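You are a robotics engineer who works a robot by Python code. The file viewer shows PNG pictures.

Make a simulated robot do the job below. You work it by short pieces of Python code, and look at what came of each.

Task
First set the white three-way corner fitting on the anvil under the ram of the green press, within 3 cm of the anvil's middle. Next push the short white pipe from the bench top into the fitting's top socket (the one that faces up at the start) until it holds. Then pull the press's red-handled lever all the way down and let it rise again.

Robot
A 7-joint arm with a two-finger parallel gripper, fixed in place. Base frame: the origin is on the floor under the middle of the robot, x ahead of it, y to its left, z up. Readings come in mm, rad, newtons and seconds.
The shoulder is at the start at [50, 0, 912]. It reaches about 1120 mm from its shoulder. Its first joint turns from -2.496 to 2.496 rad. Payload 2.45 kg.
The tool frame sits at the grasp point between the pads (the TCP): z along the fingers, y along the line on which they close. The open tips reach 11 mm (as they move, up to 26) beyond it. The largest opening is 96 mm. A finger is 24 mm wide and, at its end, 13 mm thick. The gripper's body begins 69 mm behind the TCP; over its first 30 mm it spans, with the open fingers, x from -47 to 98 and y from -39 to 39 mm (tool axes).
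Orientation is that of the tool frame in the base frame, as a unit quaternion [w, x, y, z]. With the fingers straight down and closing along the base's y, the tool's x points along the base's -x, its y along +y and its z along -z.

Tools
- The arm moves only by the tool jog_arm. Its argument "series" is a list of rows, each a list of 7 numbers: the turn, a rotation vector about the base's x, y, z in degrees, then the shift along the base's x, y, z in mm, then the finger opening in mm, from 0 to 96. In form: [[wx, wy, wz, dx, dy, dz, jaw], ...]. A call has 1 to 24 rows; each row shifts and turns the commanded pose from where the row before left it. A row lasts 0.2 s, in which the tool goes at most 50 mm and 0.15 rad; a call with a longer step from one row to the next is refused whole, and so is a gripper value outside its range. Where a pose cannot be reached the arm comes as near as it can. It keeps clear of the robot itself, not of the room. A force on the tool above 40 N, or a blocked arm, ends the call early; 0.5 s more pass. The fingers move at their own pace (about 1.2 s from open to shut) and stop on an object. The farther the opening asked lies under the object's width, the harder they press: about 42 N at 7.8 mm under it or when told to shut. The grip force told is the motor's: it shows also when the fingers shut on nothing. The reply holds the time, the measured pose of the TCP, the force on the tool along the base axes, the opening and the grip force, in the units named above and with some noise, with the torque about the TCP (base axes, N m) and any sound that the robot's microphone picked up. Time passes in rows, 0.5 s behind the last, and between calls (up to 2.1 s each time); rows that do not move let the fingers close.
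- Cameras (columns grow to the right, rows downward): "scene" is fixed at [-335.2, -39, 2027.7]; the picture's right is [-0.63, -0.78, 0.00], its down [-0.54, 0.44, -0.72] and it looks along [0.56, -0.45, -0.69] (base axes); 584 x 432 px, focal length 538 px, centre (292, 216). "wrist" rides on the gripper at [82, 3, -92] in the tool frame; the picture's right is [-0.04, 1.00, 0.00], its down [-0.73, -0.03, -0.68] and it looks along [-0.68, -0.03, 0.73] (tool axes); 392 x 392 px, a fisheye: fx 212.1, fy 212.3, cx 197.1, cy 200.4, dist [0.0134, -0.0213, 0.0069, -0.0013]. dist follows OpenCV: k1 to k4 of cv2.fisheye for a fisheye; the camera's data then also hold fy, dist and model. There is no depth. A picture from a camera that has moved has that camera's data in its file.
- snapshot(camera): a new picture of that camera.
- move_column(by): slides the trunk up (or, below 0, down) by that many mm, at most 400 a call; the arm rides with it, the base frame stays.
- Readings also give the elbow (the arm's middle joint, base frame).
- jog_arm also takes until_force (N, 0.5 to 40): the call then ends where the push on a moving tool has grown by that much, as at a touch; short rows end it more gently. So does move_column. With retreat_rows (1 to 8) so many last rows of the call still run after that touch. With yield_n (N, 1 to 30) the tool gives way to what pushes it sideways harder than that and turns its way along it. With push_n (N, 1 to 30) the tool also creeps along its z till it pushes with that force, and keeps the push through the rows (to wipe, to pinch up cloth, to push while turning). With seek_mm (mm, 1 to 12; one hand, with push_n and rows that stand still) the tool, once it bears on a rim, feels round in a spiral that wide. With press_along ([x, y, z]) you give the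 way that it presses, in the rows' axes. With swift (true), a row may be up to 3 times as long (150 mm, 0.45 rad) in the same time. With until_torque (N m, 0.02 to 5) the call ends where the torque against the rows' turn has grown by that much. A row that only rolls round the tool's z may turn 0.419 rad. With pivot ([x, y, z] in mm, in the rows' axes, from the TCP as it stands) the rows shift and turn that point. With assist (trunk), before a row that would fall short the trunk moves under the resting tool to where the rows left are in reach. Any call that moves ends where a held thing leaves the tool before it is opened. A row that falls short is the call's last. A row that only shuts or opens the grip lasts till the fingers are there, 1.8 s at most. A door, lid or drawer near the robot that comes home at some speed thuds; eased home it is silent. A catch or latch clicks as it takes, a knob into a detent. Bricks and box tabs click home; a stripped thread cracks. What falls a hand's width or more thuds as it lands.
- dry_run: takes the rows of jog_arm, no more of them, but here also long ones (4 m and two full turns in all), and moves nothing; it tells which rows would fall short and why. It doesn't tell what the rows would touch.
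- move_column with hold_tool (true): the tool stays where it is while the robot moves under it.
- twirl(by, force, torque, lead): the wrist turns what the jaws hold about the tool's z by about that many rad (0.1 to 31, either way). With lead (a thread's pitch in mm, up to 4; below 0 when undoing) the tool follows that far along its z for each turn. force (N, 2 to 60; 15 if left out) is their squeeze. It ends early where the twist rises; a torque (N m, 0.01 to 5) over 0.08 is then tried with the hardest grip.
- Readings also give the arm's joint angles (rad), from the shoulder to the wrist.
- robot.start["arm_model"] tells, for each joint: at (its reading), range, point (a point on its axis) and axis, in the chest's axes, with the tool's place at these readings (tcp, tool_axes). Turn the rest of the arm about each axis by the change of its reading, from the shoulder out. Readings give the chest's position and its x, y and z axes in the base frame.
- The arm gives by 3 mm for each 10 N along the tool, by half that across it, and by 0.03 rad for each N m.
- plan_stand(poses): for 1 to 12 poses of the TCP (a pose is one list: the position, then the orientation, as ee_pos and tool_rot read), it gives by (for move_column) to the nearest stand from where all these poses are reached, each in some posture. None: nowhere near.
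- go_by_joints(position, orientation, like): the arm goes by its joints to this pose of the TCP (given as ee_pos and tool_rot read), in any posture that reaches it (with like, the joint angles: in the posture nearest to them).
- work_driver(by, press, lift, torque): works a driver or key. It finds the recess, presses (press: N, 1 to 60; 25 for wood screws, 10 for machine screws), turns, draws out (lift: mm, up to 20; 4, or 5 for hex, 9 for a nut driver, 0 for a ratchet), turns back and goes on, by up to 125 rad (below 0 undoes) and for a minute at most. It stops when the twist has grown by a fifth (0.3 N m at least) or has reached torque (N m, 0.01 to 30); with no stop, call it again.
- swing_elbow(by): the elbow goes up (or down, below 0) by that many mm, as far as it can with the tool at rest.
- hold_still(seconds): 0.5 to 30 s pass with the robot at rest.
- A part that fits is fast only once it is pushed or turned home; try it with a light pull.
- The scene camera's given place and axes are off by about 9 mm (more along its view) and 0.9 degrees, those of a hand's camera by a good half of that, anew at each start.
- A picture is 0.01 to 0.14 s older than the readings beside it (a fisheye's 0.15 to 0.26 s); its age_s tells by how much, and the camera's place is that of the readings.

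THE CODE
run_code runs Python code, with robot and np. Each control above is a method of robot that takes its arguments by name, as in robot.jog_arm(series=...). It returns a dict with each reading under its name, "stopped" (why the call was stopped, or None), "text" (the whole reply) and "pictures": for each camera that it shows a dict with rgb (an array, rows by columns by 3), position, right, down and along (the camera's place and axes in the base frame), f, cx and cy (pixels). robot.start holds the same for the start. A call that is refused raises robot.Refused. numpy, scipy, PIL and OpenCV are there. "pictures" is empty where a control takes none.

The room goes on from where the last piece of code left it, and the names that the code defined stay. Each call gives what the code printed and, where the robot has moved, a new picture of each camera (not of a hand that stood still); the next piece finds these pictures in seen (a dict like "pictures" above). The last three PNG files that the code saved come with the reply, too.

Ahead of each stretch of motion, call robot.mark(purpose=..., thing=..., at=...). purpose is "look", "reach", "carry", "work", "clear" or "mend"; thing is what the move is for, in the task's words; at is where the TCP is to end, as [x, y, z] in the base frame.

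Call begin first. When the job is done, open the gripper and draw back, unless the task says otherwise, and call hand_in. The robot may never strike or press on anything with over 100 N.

Request:
begin()

```text
The code runs in /workdir/runs/start0.
time_s: 0.0
ee_pos: [482.9, -187.6, 1142.9]
tool_rot: [0.0, -0.001, 1.0, 0.001]
ft_force: [-0.3, -0.3, 0.2]
torque: [0.0, -0.02, -0.01]
gripper_width: 96.0
gripper_force: 0.1
joint angles: [0.412, 0.099, -0.002, 0.321, 0.005, 0.518, -0.412]
elbow: [276.9, -97.3, 1451.2]
trunk travel left (down, up): [-572.0, 68.0]
chest position: [1.4, -0.5, 996.8]
chest axes: [[1.0, 0.0, 0.0], [0.0, 1.0, 0.0], [0.0, 0.0, 1.0]]
at 0 s; pictures: scene, wrist
```

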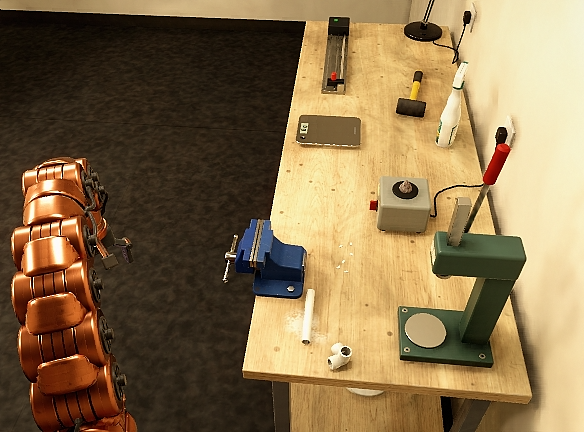

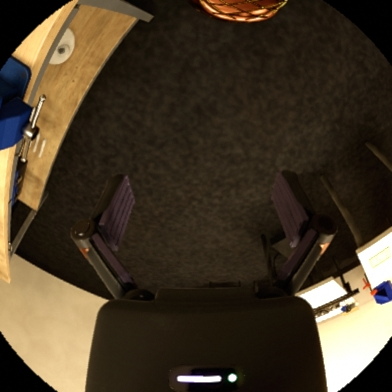

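```python
from PIL import Image
import cv2, json
s=robot.start
for k,v in s.items():
    if k!='pictures': print(k,v)
for k,v in s['pictures'].items():
    print(k,{a:b for a,b in v.items() if a!='rgb'})
sc=s['pictures']['scene']
im=Image.fromarray(sc['rgb'])
im.resize((1752,1296),Image.LANCZOS).save('a.png')
im.crop((270,270,390,400)).resize((1080,1170),Image.BICUBIC).save('b.png')
im.crop((380,120,560,390)).resize((900,1350),Image.BICUBIC).save('c.png')
```

```text
stopped None
text time_s: 0.0
ee_pos: [482.9, -187.6, 1142.9]
tool_rot: [0.0, -0.001, 1.0, 0.001]
ft_force: [-0.3, -0.3, 0.2]
torque: [0.0, -0.02, -0.01]
gripper_width: 96.0
gripper_force: 0.1
joint angles: [0.412, 0.099, -0.002, 0.321, 0.005, 0.518, -0.412]
elbow: [276.9, -97.3, 1451.2]
trunk travel left (down, up): [-572.0, 68.0]
chest position: [1.4, -0.5, 996.8]
chest axes: [[1.0, 0.0, 0.0], [0.0, 1.0, 0.0], [0.0, 0.0, 1.0]]
time_s 0.0
ee_pos [482.9, -187.6, 1142.9]
tool_rot [0.0, -0.001, 1.0, 0.001]
ft_force [-0.3, -0.3, 0.2]
torque [0.0, -0.02, -0.01]
gripper_width 96.0
gripper_force 0.1
joint angles [0.412, 0.099, -0.002, 0.321, 0.005, 0.518, -0.412]
elbow [276.9, -97.3, 1451.2]
trunk travel left (down, up) [-572.0, 68.0]
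chest position [1.4, -0.5, 996.8]
chest axes [[1.0, 0.0, 0.0], [0.0, 1.0, 0.0], [0.0, 0.0, 1.0]]
arm_model {'at': [0.41207, 0.10018, -0.00244, 0.32184, 0.00436, 0.51801, -0.41155], 'range': [[-2.46091, 2.46091], [-0.41888, 0.64577], [-0.62832, 0.62832], [-0.29671, 0.64577], [-2.86234, 2.86234], [-0.68068, 0.68068], [-3.00197, 3.00197]], 'point': [[50.0, 0.0, -84.9], [69.1, -8.4, 137.7], [106.9, -24.7, 270.9], [276.2, -97.5, 455.9], [340.1, -125.3, 454.7], [483.3, -187.7, 357.5], [483.3, -187.7, 297.5]], 'axis': [[0.0, 0.0, -1.0], [1.2014, 2.7489, 0.0001], [1.7506, -0.765, -0.5917], [1.5966, 3.6675, -0.0182], [0.9167, -0.3992, -0.0172], [1.1977, 2.7505, -0.0004], [-0.0002, -0.0001, -1.0]], 'slides': [False, False, False, False, False, False, False], 'tcp': [483.3, -187.7, 145.9], 'tool_axes': [[-1.0, -0.0009, 0.0002], [-0.0009, 1.0, -0.0001], [-0.0002, -0.0001, -1.0]]}
scene {'position': array([-335.2,  -39. , 2027.7]), 'right': array([-0.6295, -0.777 ,  0.    ]), 'down': array([-0.5388,  0.4366, -0.7205]), 'along': array([ 0.5598, -0.4535, -0.6935]), 'f': 537.8, 'cx': 292.0, 'cy': 216.0, 'age_s': 0.029}
wrist {'position': array([ 401.1, -185.9, 1234.8]), 'right': array([ 3.940e-02,  9.992e-01, -9.000e-04]), 'down': array([ 0.7336, -0.0284,  0.679 ]), 'along': array([ 0.6785, -0.0275, -0.7341]), 'f': 212.1, 'cx': 197.1, 'cy': 200.4, 'fy': 212.3, 'dist': array([ 0.0134, -0.0213,  0.0069, -0.0013]), 'model': 'fisheye', 'age_s': 0.229}
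at 0 s; pictures: a.png, b.png, c.png
```

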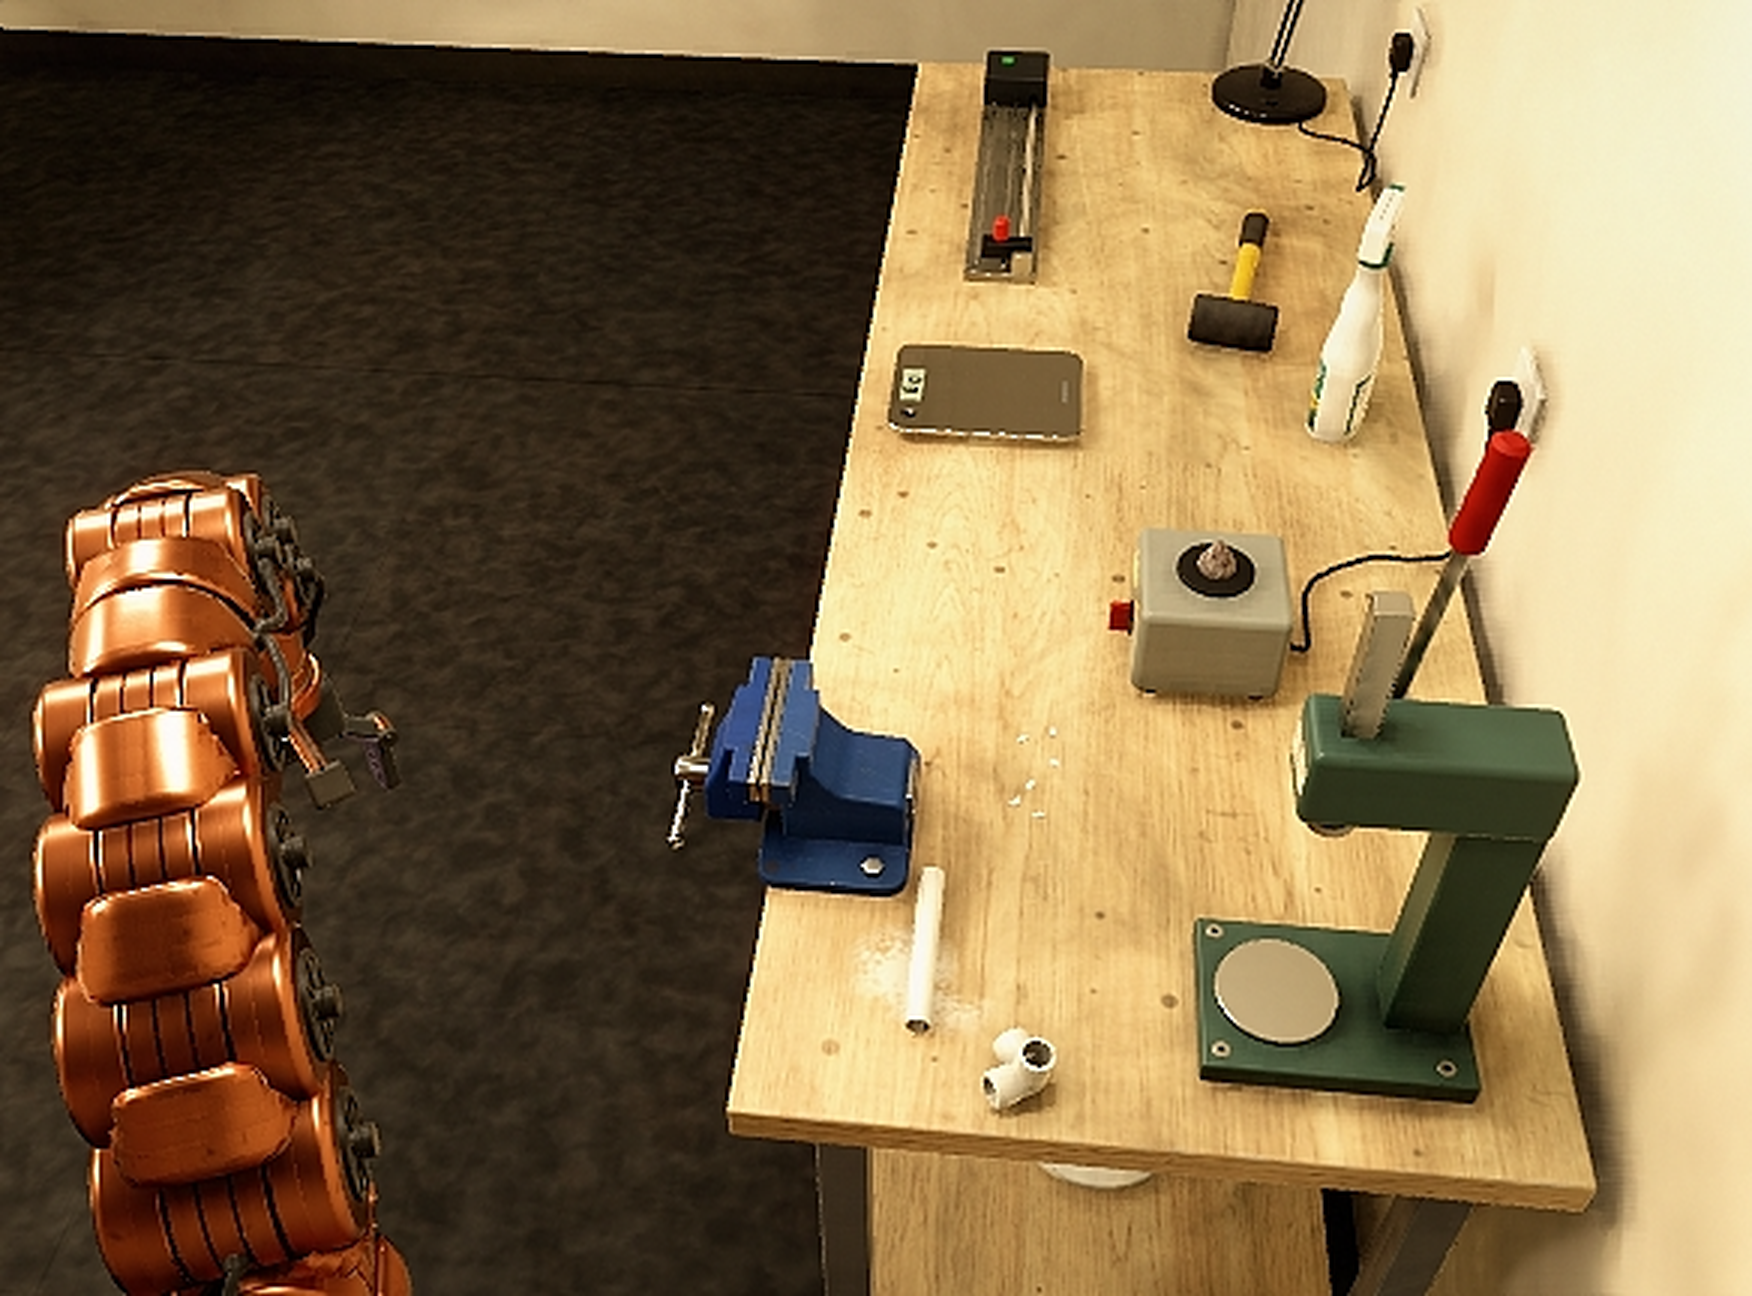

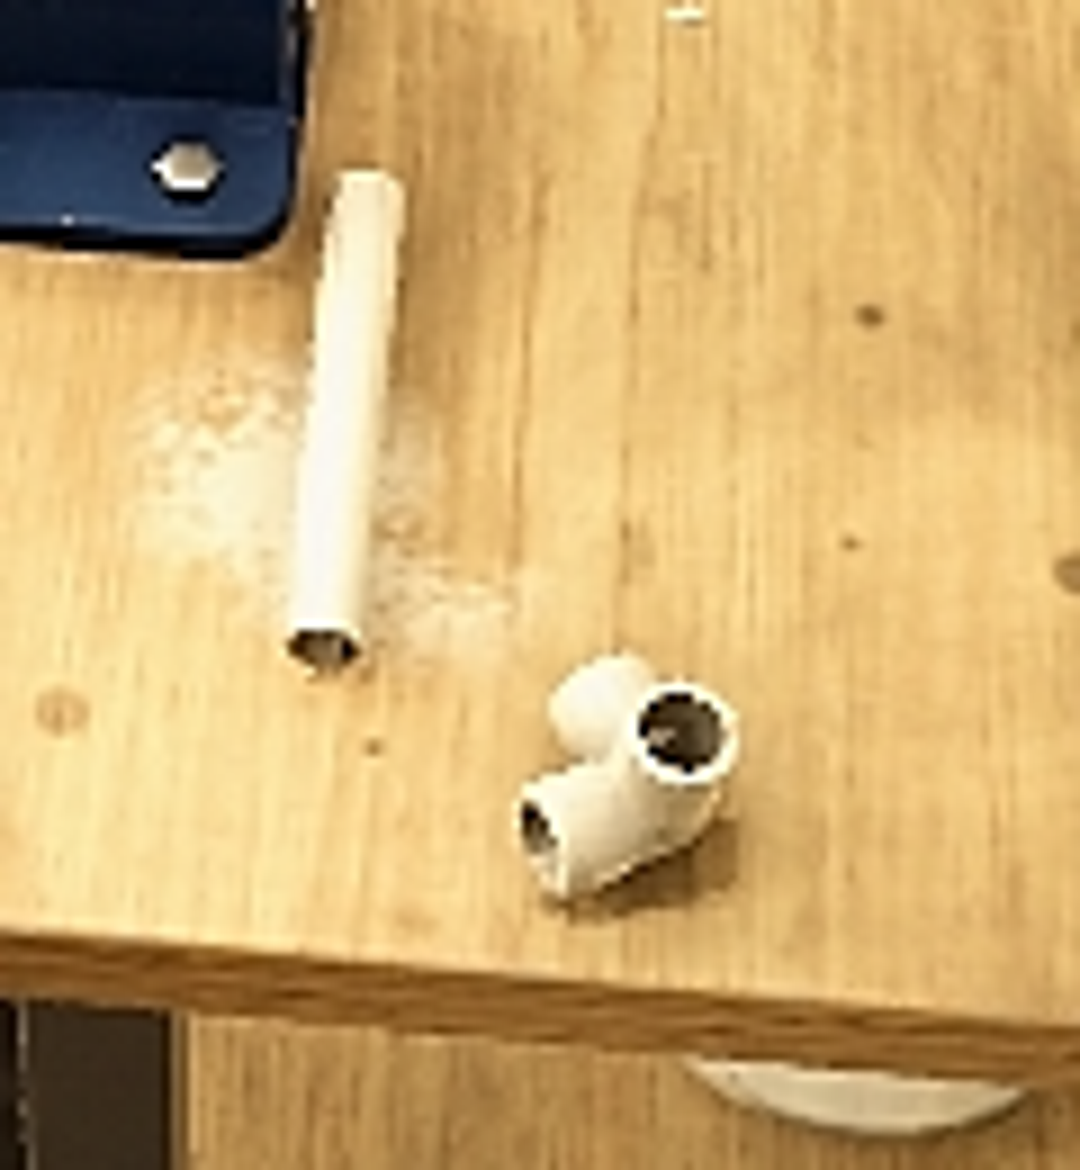

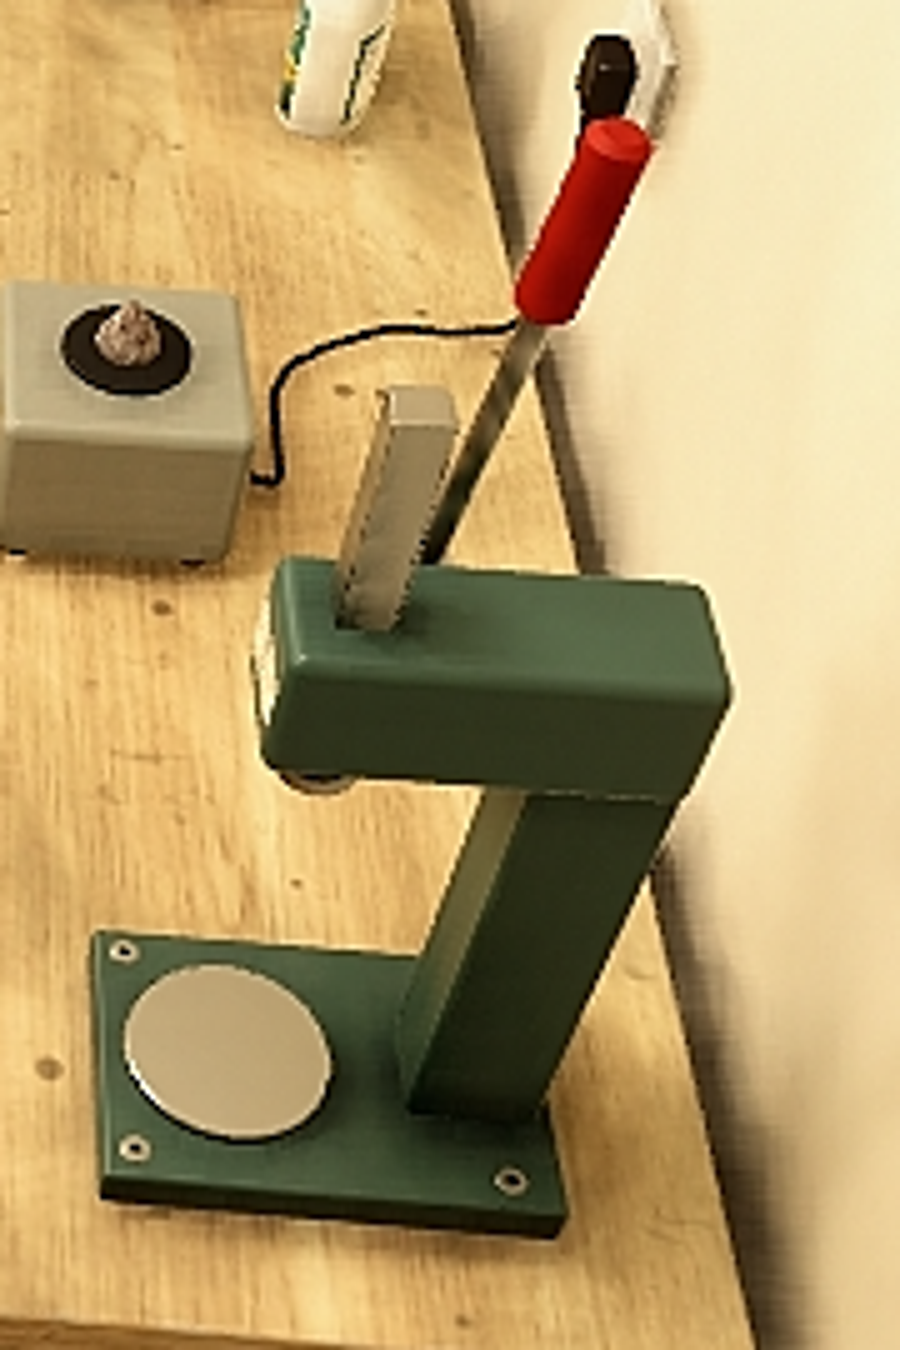

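```python
from scipy.spatial.transform import Rotation as Rot
from scipy.optimize import least_squares
np.set_printoptions(precision=3,suppress=True,linewidth=150)
def ray(c,u,v):
    if c.get('model')=='fisheye':
        K=np.array([[c['f'],0,c['cx']],[0,c['fy'],c['cy']],[0,0,1.]])
        xd=(u-c['cx'])/c['f']; yd=(v-c['cy'])/c['fy']; td=np.hypot(xd,yd); t=td; k=c['dist']
        for i in range(30):
            t=td/(1+k[0]*t**2+k[1]*t**4+k[2]*t**6+k[3]*t**8)
        d=np.array([np.sin(t)*xd/max(td,1e-9),np.sin(t)*yd/max(td,1e-9),np.cos(t)])
    else:
        d=np.array([(u-c['cx'])/c['f'],(v-c['cy'])/c['f'],1.])
    w=d[0]*np.array(c['right'])+d[1]*np.array(c['down'])+d[2]*np.array(c['along'])
    return w/np.linalg.norm(w)
def proj(c,P):
    P=np.asarray(P,float)
    d=P-np.array(c['position'])
    x=d@np.array(c['right']);y=d@np.array(c['down']);z=d@np.array(c['along'])
    if c.get('model')=='fisheye':
        r=np.hypot(x,y);t=np.arctan2(r,z);k=c['dist']
        td=t*(1+k[0]*t**2+k[1]*t**4+k[2]*t**6+k[3]*t**8)
        return np.stack([c['cx']+c['f']*td*x/np.maximum(r,1e-9),c['cy']+c['fy']*td*y/np.maximum(r,1e-9)],-1)
    return np.stack([c['cx']+c['f']*x/z,c['cy']+c['f']*y/z],-1)
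def atz(c,u,v,z):
    d=ray(c,u,v);p=np.array(c['position']);return p+d*(z-p[2])/d[2]
def tri(obs):
    A=np.zeros((3,3));b=np.zeros(3)
    for c,u,v in obs:
        d=ray(c,u,v);M=np.eye(3)-np.outer(d,d);A+=M;b+=M@np.array(c['position'])
    P=np.linalg.solve(A,b)
    return P,[np.round(proj(c,P)-[u,v],1) for c,u,v in obs]
def zoom(c,box,k,name,grid=10,pts=None):
    from PIL import ImageDraw
    im=Image.fromarray(np.clip(c['rgb'],0,255).astype(np.uint8)).crop(box)
    im=im.resize((im.width*k,im.height*k),Image.BICUBIC)
    d=ImageDraw.Draw(im)
    if grid:
        for x in range((box[0]//grid+1)*grid,box[2],grid):
            X=(x-box[0]+.5)*k; d.line([(X,0),(X,8)],fill=(0,255,255)); d.text((X+2,8),str(x),fill=(0,255,255))
        for y in range((box[1]//grid+1)*grid,box[3],grid):
            Y=(y-box[1]+.5)*k; d.line([(0,Y),(8,Y)],fill=(0,255,255)); d.text((10,Y-4),str(y),fill=(0,255,255))
    if pts is not None:
        for p in np.atleast_2d(pts):
            X=(p[0]-box[0]+.5)*k;Y=(p[1]-box[1]+.5)*k
            d.ellipse([X-1.5,Y-1.5,X+1.5,Y+1.5],fill=(255,0,255))
    im.save(name)
def avg(cam,n=6):
    ps=[robot.snapshot(camera=cam)['pictures'][cam] for i in range(n)]
    c=dict(ps[-1]); c['rgb']=np.mean([p['rgb'].astype(float) for p in ps],0)
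    for k in ['position','right','down','along']:
        c[k]=np.mean([p[k] for p in ps],0)
    return c
S0=avg('scene',8);W0=avg('wrist',8)
zoom(W0,(0,0,170,300),5,'a.png',20)
zoom(S0,(210,200,400,432),6,'b.png',20)
print(robot.snapshot(camera='scene')['text'])
```

```text
taken
at 0 s; pictures: a.png, b.png
```

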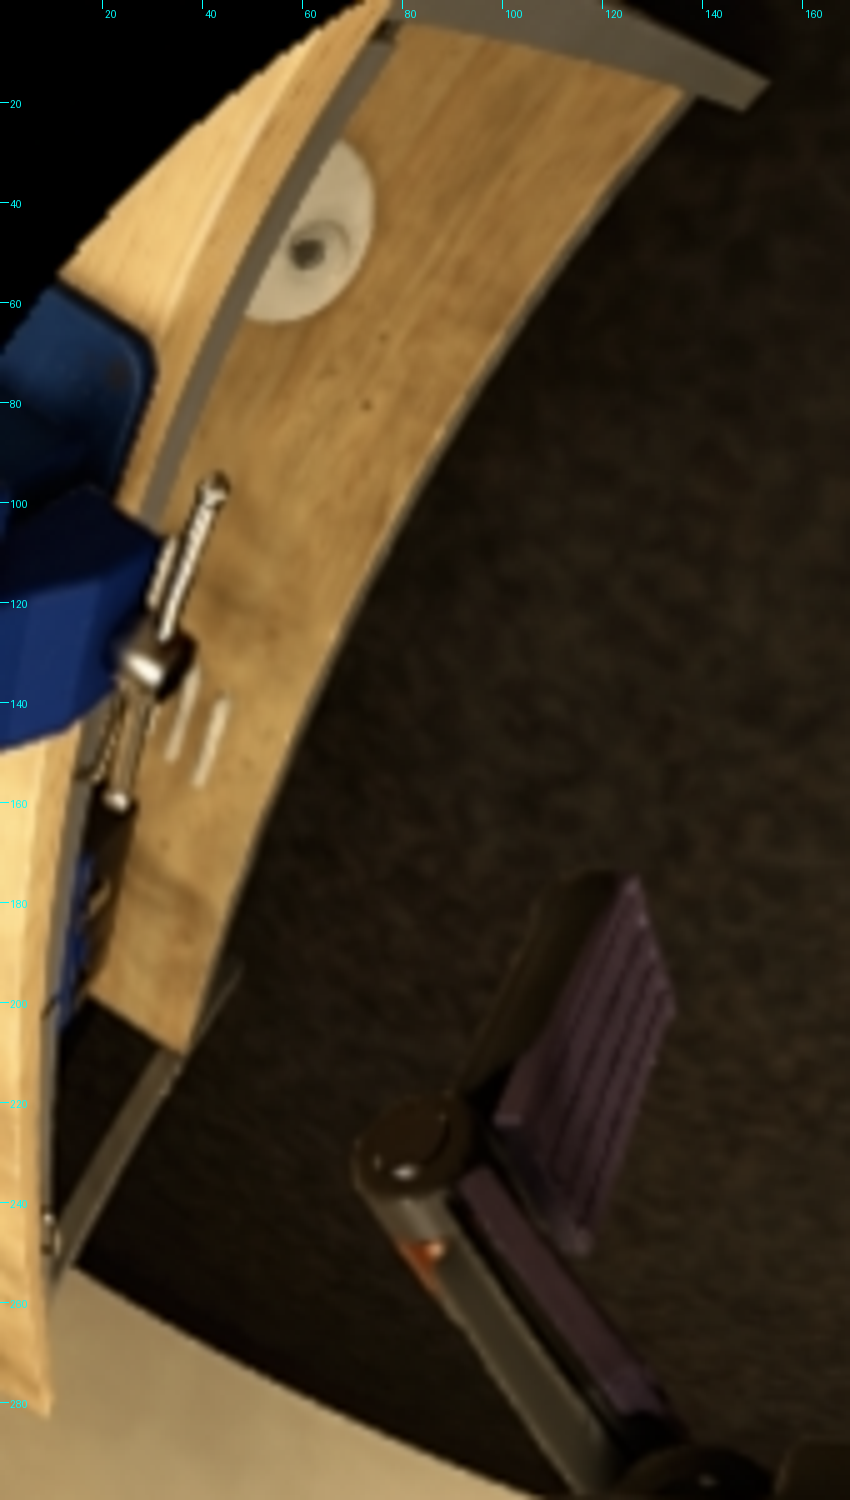

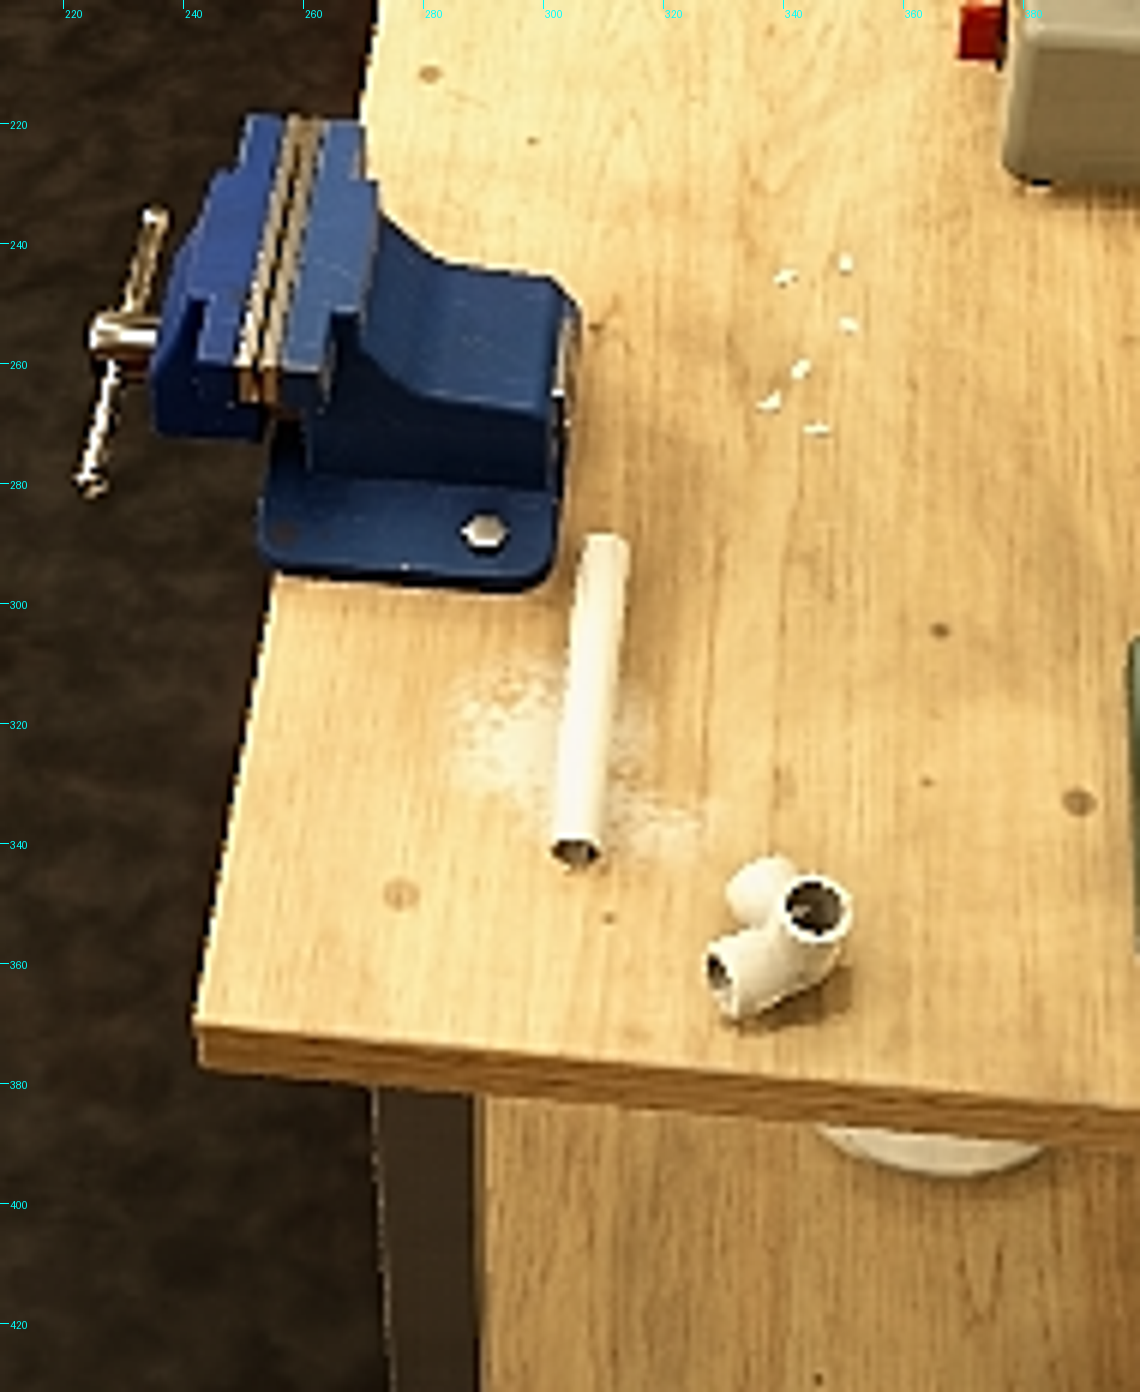

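```python
print('ball near',tri([(S0,224.5,280),(W0,42,97)]))
print('ball far',tri([(S0,235.3,235.5),(W0,23,159)]))
print('hub',tri([(S0,229,255.5),(W0,29,133)]))
print('bolt hole',tri([(S0,257,288),(W0,23.3,74)]))
print('far corner',tri([(S0,305.5,20.5),(W0,8,281)]))
print('tcp in scene',proj(S0,s['ee_pos']),proj(S0,np.array(s['ee_pos'])+[0,50,-11]),proj(S0,np.array(s['ee_pos'])+[0,-50,-11]))
for z in [800,850,900,950]:
    print(z)
    for n,(u,v) in dict(c1=(242,369.5),c2=(531,396),c3=(305.5,20.5),c4=(448,25.5),fit=(341,360),p1=(305.5,341),p2=(310,290),anv=(425,330)).items():
        print('  ',n,atz(S0,u,v,z))
zoom(S0,(80,210,160,290),12,'a.png',10,[proj(S0,np.array(s['ee_pos'])+[dx,dy,-11]) for dx in(-12,12) for dy in(-48,48)])
```

```text
ball near (array([ 445.308, -446.026,  950.137]), [array([-1.3,  6. ]), array([-6.1,  7.4])])
ball far (array([ 562.048, -566.248,  939.252]), [array([0.9, 5.9]), array([-2.3,  7.4])])
hub (array([ 503.749, -503.579,  951.061]), [array([0., 6.]), array([-3.9,  7.8])])
bolt hole (array([ 392.865, -507.411,  917.528]), [array([-1.5,  6.6]), array([-6.3,  7.3])])
far corner (array([ 1576.174, -1702.385,   877.363]), [array([4.8, 5.3]), array([1.6, 4. ])])
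tcp in scene [103.349 278.246] [ 82.234 293.318] [126.107 270.238]
800
   c1 [ 299.086 -389.426  800.   ]
   c2 [-204.222 -896.312  800.   ]
   c3 [ 1769.432 -1835.999   800.   ]
   c4 [ 1256.008 -2373.867   800.   ]
   fit [ 160.879 -603.241  800.   ]
   p1 [ 261.943 -568.781  800.   ]
   p2 [ 384.398 -688.647  800.   ]
   anv [  85.399 -841.443  800.   ]
850
   c1 [ 273.253 -375.154  850.   ]
   c2 [-209.556 -861.397  850.   ]
   c3 [ 1683.718 -1762.813   850.   ]
   c4 [ 1191.204 -2278.775   850.   ]
   fit [ 140.676 -580.261  850.   ]
   p1 [ 237.623 -547.205  850.   ]
   p2 [ 355.091 -662.189  850.   ]
   anv [  68.27  -808.762  850.   ]
900
   c1 [ 247.421 -360.883  900.   ]
   c2 [-214.891 -826.481  900.   ]
   c3 [ 1598.003 -1689.628   900.   ]
   c4 [ 1126.399 -2183.684   900.   ]
   fit [ 120.472 -557.282  900.   ]
   p1 [ 213.303 -525.629  900.   ]
   p2 [ 325.784 -635.731  900.   ]
   anv [  51.14  -776.081  900.   ]
950
   c1 [ 221.589 -346.611  950.   ]
   c2 [-220.225 -791.566  950.   ]
   c3 [ 1512.289 -1616.442   950.   ]
   c4 [ 1061.595 -2088.593   950.   ]
   fit [ 100.268 -534.302  950.   ]
   p1 [ 188.984 -504.053  950.   ]
   p2 [ 296.477 -609.273  950.   ]
   anv [  34.011 -743.401  950.   ]
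at 0 s; pictures: a.png
```

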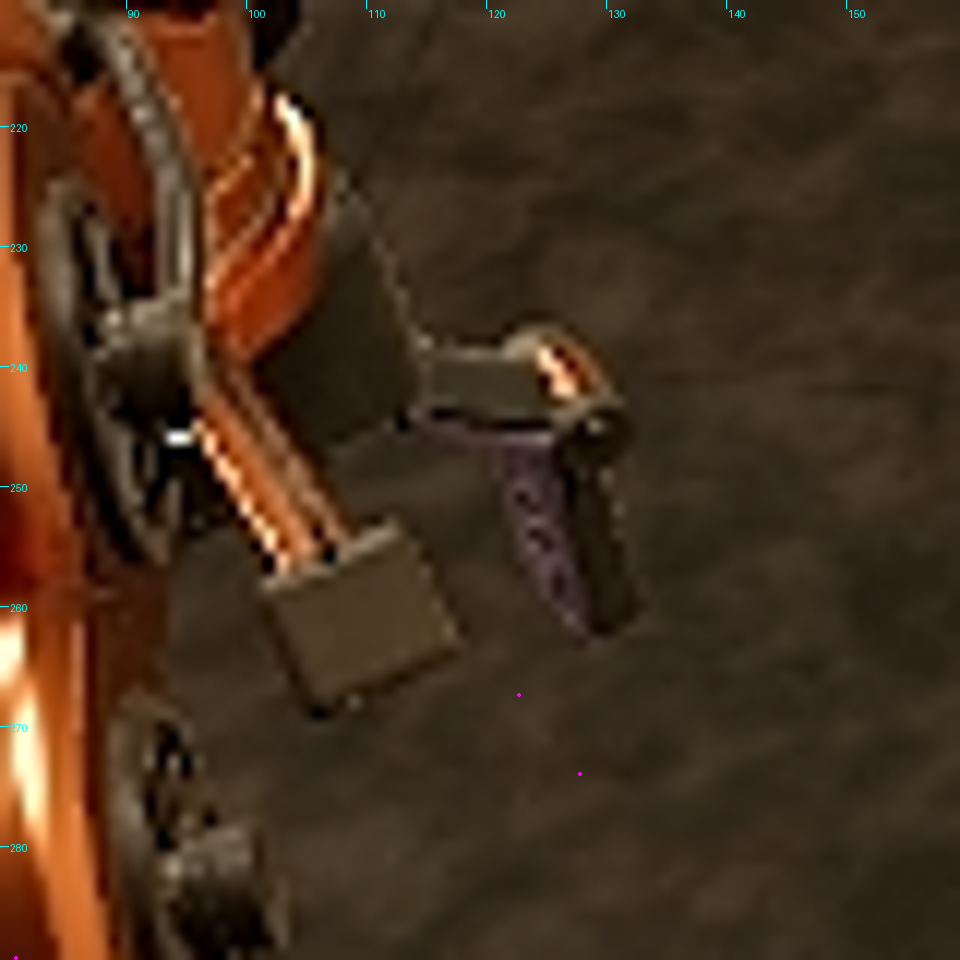

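```python
from scipy.ndimage import map_coordinates, gaussian_filter
def edgepts(c,p0,p1,n=20,w=4,ch=None):
    g=c['rgb'].mean(2) if ch is None else c['rgb']@np.array(ch,float)
    p0=np.array(p0,float);p1=np.array(p1,float);t=(p1-p0)/np.linalg.norm(p1-p0);nn=np.array([-t[1],t[0]])
    out=[]
    for a in np.linspace(0,1,n):
        p=p0+(p1-p0)*a; ss=np.arange(-w,w+.01,.1)
        prof=np.mean([map_coordinates(g,[(p+k*t)[1]+ss*nn[1],(p+k*t)[0]+ss*nn[0]],order=3) for k in(-1,0,1)],0)
        d=np.abs(np.gradient(gaussian_filter(prof,4)));out.append(p+ss[np.argmax(d)]*nn)
    return np.array(out)
Ef=np.vstack([edgepts(S0,(304.5,28),(271,210),20),edgepts(S0,(254.5,300),(243,364),8)])
Efar=np.vstack([edgepts(S0,(308,20.5),(326,21.5),4,2.5,(1,0,-1)),edgepts(S0,(352,22),(402,24),8,2.5,(1,0,-1))])
En=edgepts(S0,(248,370.5),(525,396),25,3)
Eb=np.vstack([edgepts(S0,(529,388),(512,305),10,3),edgepts(S0,(481,175),(467,108),8,3)])
zoom(S0,(230,0,560,432),3,'a.png',20,np.vstack([Ef,Efar,En,Eb]))
def toolR(q): return Rot.from_quat([q[1],q[2],q[3],q[0]]).as_matrix()
R0=toolR(s['tool_rot']);p0=np.array(s['ee_pos'])
zoom(W0,(60,150,340,310),5,'b.png',10,[proj(W0,p0+R0@np.array([x,y,11])) for x in(-12,12) for y in(-48,48)])
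zoom(S0,(395,135,535,380),6,'c.png',10)
for i in range(3):
    w=robot.snapshot(camera='wrist')['pictures']['wrist'];print(w['position'],w['along'])
```

```text
[ 401.1 -185.9 1234.8] [ 0.678 -0.028 -0.734]
[ 401.1 -185.9 1234.8] [ 0.678 -0.028 -0.734]
[ 401.1 -185.9 1234.8] [ 0.678 -0.028 -0.734]
at 0 s; pictures: a.png, b.png, c.png
```

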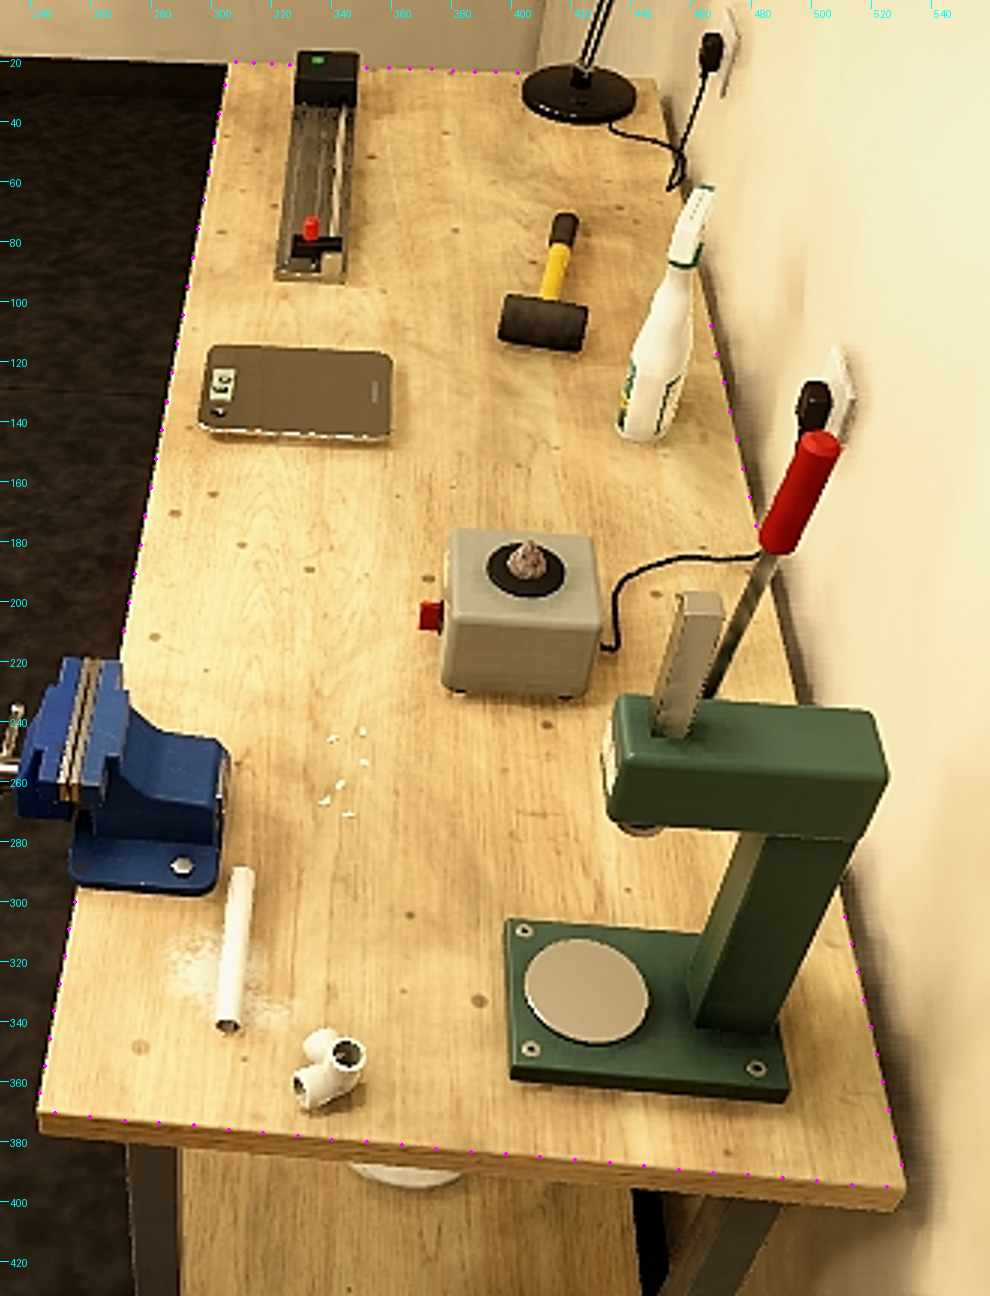

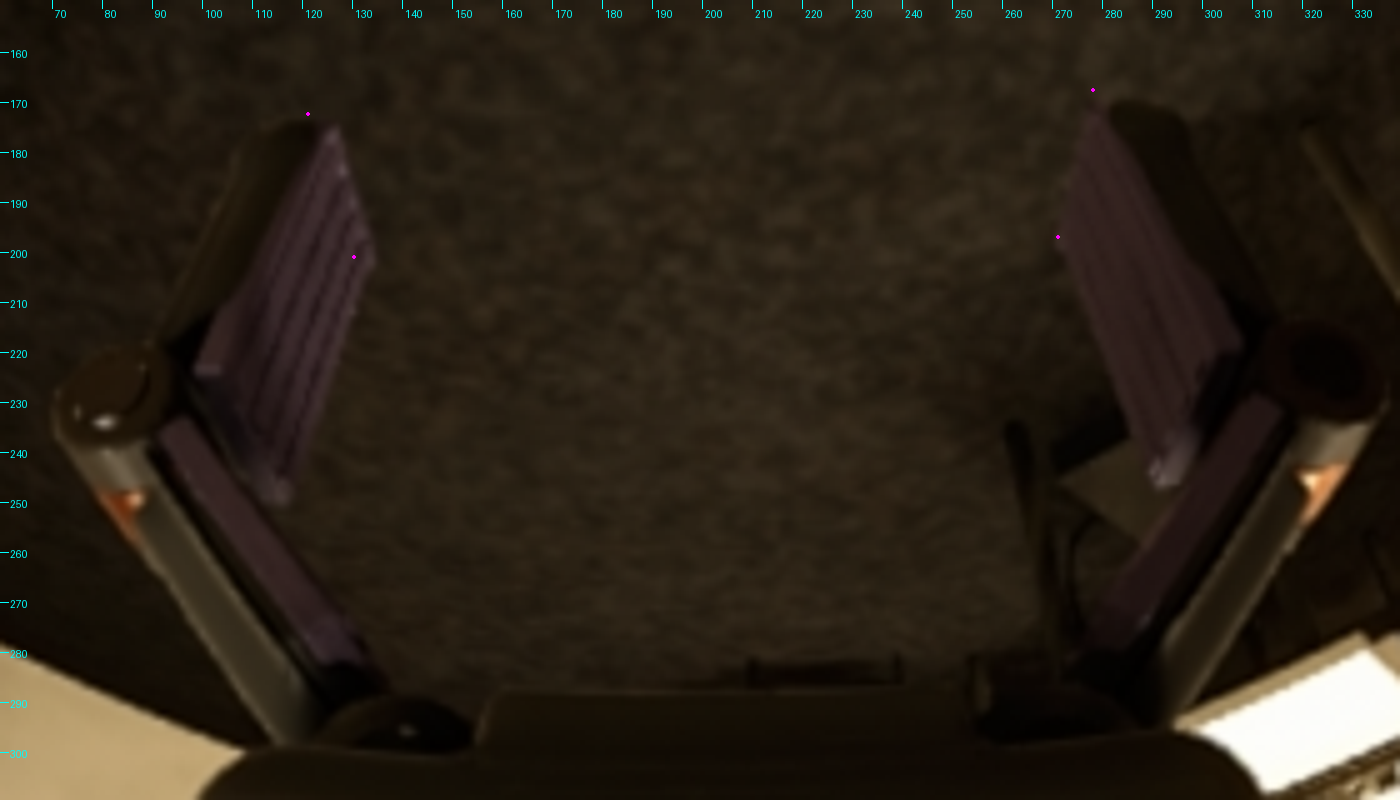

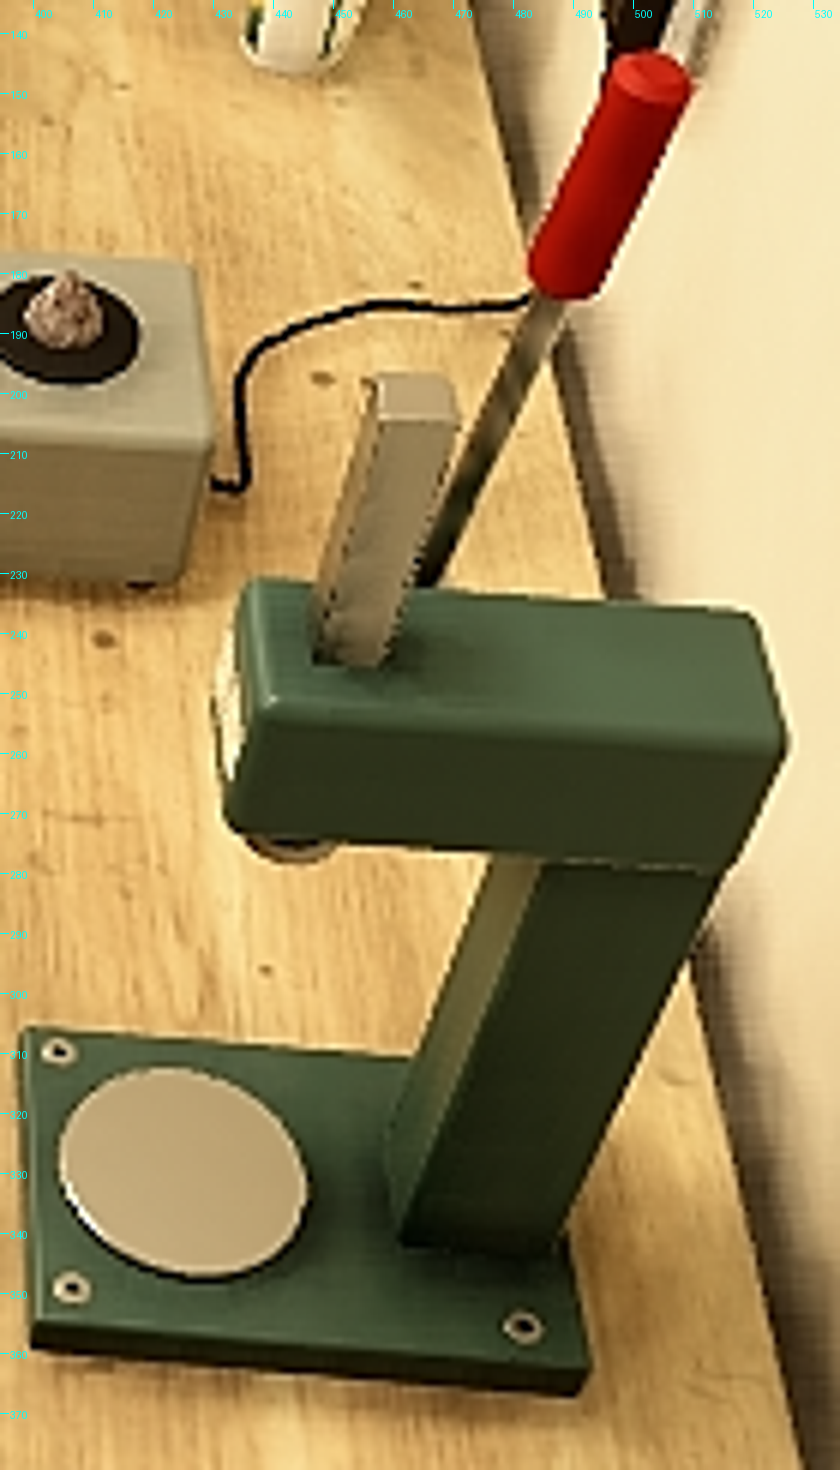

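```python
# nominal wrist mount in tool frame
Cw=np.array([W0['right'],W0['down'],W0['along']]).T
Mrot=R0.T@Cw; Mpos=R0.T@(W0['position']-p0)
U_,_,V_=np.linalg.svd(Mrot);Mrot=U_@V_
print(Mrot,Mpos)
def corr(c,x):
    # x: rotvec(3, cam axes, rad), dpos(3, cam axes, mm)
    C=np.array([c['right'],c['down'],c['along']]).T
    C2=C@Rot.from_rotvec(x[:3]).as_matrix()
    d=dict(c);d['position']=np.array(c['position'])+C@x[3:6];d['right'],d['down'],d['along']=C2.T
    return d
Ew=np.array([(34,54.5),(44,35.2),(55.5,17),(7.2,156),(6,180)])
pts0={'bn':[(224.5,280),(42,97.3)],'bf':[(235.3,236),(23,159)],'hole':[(257,288),(23.3,74)]}
def res(x,full=False):
    S=corr(S0,x[:6]);W=corr(W0,x[6:12]);z,yaw,u0,u1,v0,v1=x[12:18]
    U=np.array([np.cos(yaw),np.sin(yaw),0]);V=np.array([U[1],-U[0],0])
    r=[x[:3]/np.radians(.6),x[3:6]/[5,5,8],x[6:9]/np.radians(.35),x[9:12]/3]
    def line(c,E,P,D,sg):
        n=np.cross(P-c['position'],D);n/=np.linalg.norm(n)
        return np.array([ray(c,*e)@n*c['f'] for e in E])/sg
    Z=np.array([0,0,z])
    r+=[line(S,Ef,Z+v0*V,U,.7),line(S,Eb,Z+v1*V,U,.7),line(S,En,Z+u0*U,V,.7),line(S,Efar,Z+u1*U,V,.7),line(W,Ew,Z+v0*V,U,1.2)]
    r.append((proj(W,Z+v0*V+u1*U)-[7.5,282])/2)
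    for i,(k,o) in enumerate(pts0.items()):
        P=x[18+3*i:21+3*i];r+=[(proj(S,P)-o[0])/.6,(proj(W,P)-o[1])/.6]
    r.append((proj(S,p0+R0@[11,-48,11])-[128,262.5])/1.5)
    for t,o in [((11,-47,11),(126.3,174.5)),((-11,-47,11),(134.5,201)),((11,47,11),(278,171)),((-11,47,11),(271,198))]:
        r.append((proj(W,p0+R0@t)-o)/1.5)
    return r if full else np.concatenate(r)
x0=np.r_[np.zeros(12),900,-.78,430,2330,80,740,445,-446,950,562,-566,940,392,-507,917]
f=least_squares(res,x0,x_scale='jac');X=f.x
sd=np.sqrt(np.diag(np.linalg.inv(f.jac.T@f.jac)))
print(np.degrees(X[:3]),X[3:6],np.degrees(X[6:9]),X[9:12]);print(X[12:18],sd[12:18],X[18:],f.cost)
for r in res(X,True):print(np.round(r,1))
S=corr(S0,X[:6]);zb=X[12];yaw=X[13]
U=np.array([np.cos(yaw),np.sin(yaw),0]);V=np.array([U[1],-U[0],0])
def uvz(P): return np.array([P@U,P@V,P[2]])
for n,(u,v,h) in dict(top=(345.2,350.7,55),p1=(305.5,341,10),p2=(310.3,290.5,10),anv=(425,329.5,28),anvl=(404.3,328,28),anvr=(445.7,332,28),b1=(398,305.3,20),b2=(399.7,354.3,20),b3=(493,361.7,20),b2l=(399.5,359,0),b3l=(491,366.6,0),legA=(329.5,362,14)).items():
    P=atz(S,u,v,zb+h);print(n,P,uvz(P))
```

```text
[[-0.041 -0.734 -0.678]
 [ 0.999 -0.028 -0.03 ]
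 [ 0.003 -0.679  0.734]] [ 81.796   2.047 -91.896]
[-1.083 -0.065  0.432] [ 1.093  4.241 -0.374] [-0.066 -0.133 -0.296] [-1.254 -1.029 -1.542]
[ 894.729   -0.786  398.987 2205.522   80.409  732.927] [ 5.387  0.005  3.112 18.578  3.52   7.528] [ 437.602 -441.095  940.023  544.963 -549.761  941.22   384.128 -502.145  906.925] 7.896898127851002
[-1.8 -0.1  0.7]
[ 0.2  0.8 -0. ]
[-0.2 -0.4 -0.8]
[-0.4 -0.3 -0.5]
[ 0.1 -0.1 -0.1  0.3  0.2 -0.1 -0.1  0.3  0.1 -0.  -0.2  0.1  0.1 -0.  -0.1 -0.1  0.2  0.1 -0.2 -0.1  0.  -0.2  0.1  0.  -0.2 -0.   0.  -0.1]
[-0.   0.   0.  -0.1  0.   0.3  0.   0.   0.   0.  -0.2  0.  -0.  -0.2 -0.2  0.1 -0.   0.1]
[-0.3 -0.1  0.3 -0.3 -0.5  0.2  0.2  0.3  0.5  0.1 -0.1  0.5  0.4  0.2 -0.1 -0.  -0.2 -0.1  0.1  0.  -0.2 -0.1 -0.2 -0.2 -0.5]
[ 0.   0.  -0.1  0.   0.4 -0.   0.  -0.2  0.1  0.  -0.1 -0.2]
[ 1.2  0.5 -0.7 -0.1 -1.4]
[1.  0.6]
[ 0.1 -0.4]
[ 0.1 -0.2]
[-0.1 -0.3]
[ 0.1 -0.2]
[-0.1  0.8]
[-0.4  0.4]
[0.3 0.1]
[-0.1  0.2]
[-0.3 -0.2]
[-0.  0.]
[ 0.3 -0.3]
top [  88.503 -533.486  949.729] [439.896 314.533 949.729]
p1 [ 185.789 -499.06   904.729] [484.321 221.387 904.729]
p2 [ 292.264 -605.591  904.729] [634.939 221.386 904.729]
anv [  19.883 -732.347  922.729] [532.041 503.646 922.729]
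anvl [  54.149 -697.374  922.729] [531.529 454.687 922.729]
anvr [ -15.998 -764.953  922.729] [529.738 552.074 922.729]
b1 [ 112.203 -739.637  914.729] [602.461 443.502 914.729]
b2 [  15.198 -640.625  914.729] [463.854 442.12  914.729]
b3 [-133.589 -791.255  914.729] [465.215 653.839 914.729]
b2l [  13.382 -641.922  894.729] [463.488 444.321 894.729]
b3l [-134.623 -790.697  894.729] [464.089 654.176 894.729]
legA [ 106.28  -504.184  908.729] [431.738 281.245 908.729]
at 0 s; pictures: none, as the robot has not moved
```

```python
def atplane(c,u,v,n,d0):
    d=ray(c,u,v);p=np.array(c['position']);return p+d*(d0-p@n)/(d@n)
def show(n,u,v,uu):
    P=atplane(S,u,v,U,uu);print(n,P,uvz(P))
show('ram top',464,200.5,532);show('ram/head',452,241,532);show('ram/head near edge',452,244.8,521)
for uu in(497,502):
  show('head nf top',438.5,253.5,uu);show('head nb top',526,258.5,uu);show('head nf bot',432.5,272.7,uu);show('head nb bot',516,279,uu);show('head ff top',436,230.5,1064-uu)
for uu in (510,514):show('foot near',444.5,278,uu)
for uu in (575,585,600):
    show('hand top',503,148,uu);show('hand bot',488.8,179,uu);show('rod',465.5,231,uu)
show('col nf',461.3,341,505);show('col nb',488,343,505)
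AM=s['arm_model']
AX=np.array(AM['axis']);PT=np.array(AM['point']);AT=np.array(AM['at']);RG=np.array(AM['range'])
def fk(q,chest,full=False):
    R=np.eye(3);t=np.zeros(3);pts=[]
    for i in range(7):
        pts.append(R@PT[i]+t+chest)
        Ri=Rot.from_rotvec(AX[i]*(q[i]-AT[i])).as_matrix()
        t=R@(PT[i]-Ri@PT[i])+t;R=R@Ri
    p=R@np.array(AM['tcp'])+t+chest;Rt=R@np.array(AM['tool_axes']).T
    return (p,Rt,np.array(pts)) if full else (p,Rt)
print(fk(AT,np.array(s['chest position']),True))
zoom(S0,(320,335,360,375),24,'a.png',5)
```

```text
ram top [  19.838 -732.334 1346.396] [ 532.     503.669 1346.396]
ram/head [  19.516 -732.656 1236.397] [ 532.     504.124 1236.397]
ram/head near edge [  12.691 -723.925 1237.22 ] [ 521.     502.779 1237.22 ]
head nf top [  15.502 -687.184 1235.701] [ 497.     474.818 1235.701]
head nb top [-100.395 -803.018 1239.049] [ 497.     638.677 1239.049]
head nf bot [  16.274 -686.412 1176.817] [ 497.     473.727 1176.817]
head nb bot [ -99.712 -802.336 1176.263] [ 497.     637.712 1176.263]
head ff top [  62.967 -738.712 1227.162] [ 567.     477.673 1227.162]
head nf top [  17.996 -691.76  1230.139] [ 502.     476.29  1230.139]
head nb top [ -98.718 -808.411 1233.511] [ 502.     641.303 1233.511]
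head nf bot [  18.773 -690.983 1170.84 ] [ 502.    475.19 1170.84]
head nb bot [ -98.03  -807.724 1170.282] [ 502.     640.331 1170.282]
head ff top [  60.392 -734.216 1232.28 ] [ 562.     476.315 1232.28 ]
foot near [   3.736 -717.322 1147.138] [ 510.     504.446 1147.138]
foot near [   5.631 -721.084 1142.278] [ 514.     505.765 1142.278]
hand top [  12.781 -800.182 1437.743] [ 575.     556.623 1437.743]
hand bot [  17.373 -795.593 1364.989] [ 575.     550.131 1364.989]
rod [  25.598 -787.371 1223.325] [ 575.     538.502 1223.325]
hand top [  17.24  -809.863 1430.286] [ 585.     560.313 1430.286]
hand bot [  21.89  -805.216 1356.609] [ 585.     553.739 1356.609]
rod [  30.221 -796.89  1213.146] [ 585.     541.961 1213.146]
hand top [  23.93  -824.385 1419.102] [ 600.     565.847 1419.102]
hand bot [  28.667 -819.65  1344.039] [ 600.     559.149 1344.039]
rod [  37.154 -811.168 1197.877] [ 600.     547.151 1197.877]
col nf [ -56.413 -770.37   927.816] [505.    584.489 927.816]
col nb [ -99.417 -813.351  928.644] [505.    645.29  928.644]
(array([ 484.7, -188.2, 1142.7]), array([[-1.   , -0.001, -0.   ],
       [-0.001,  1.   , -0.   ],
       [ 0.   , -0.   , -1.   ]]), array([[  51.4,   -0.5,  911.9],
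       [  70.5,   -8.9, 1134.5],
       [ 108.3,  -25.2, 1267.7],
       [ 277.6,  -98. , 1452.7],
       [ 341.5, -125.8, 1451.5],
       [ 484.7, -188.2, 1354.3],
       [ 484.7, -188.2, 1294.3]]))
at 0 s; pictures: a.png
```

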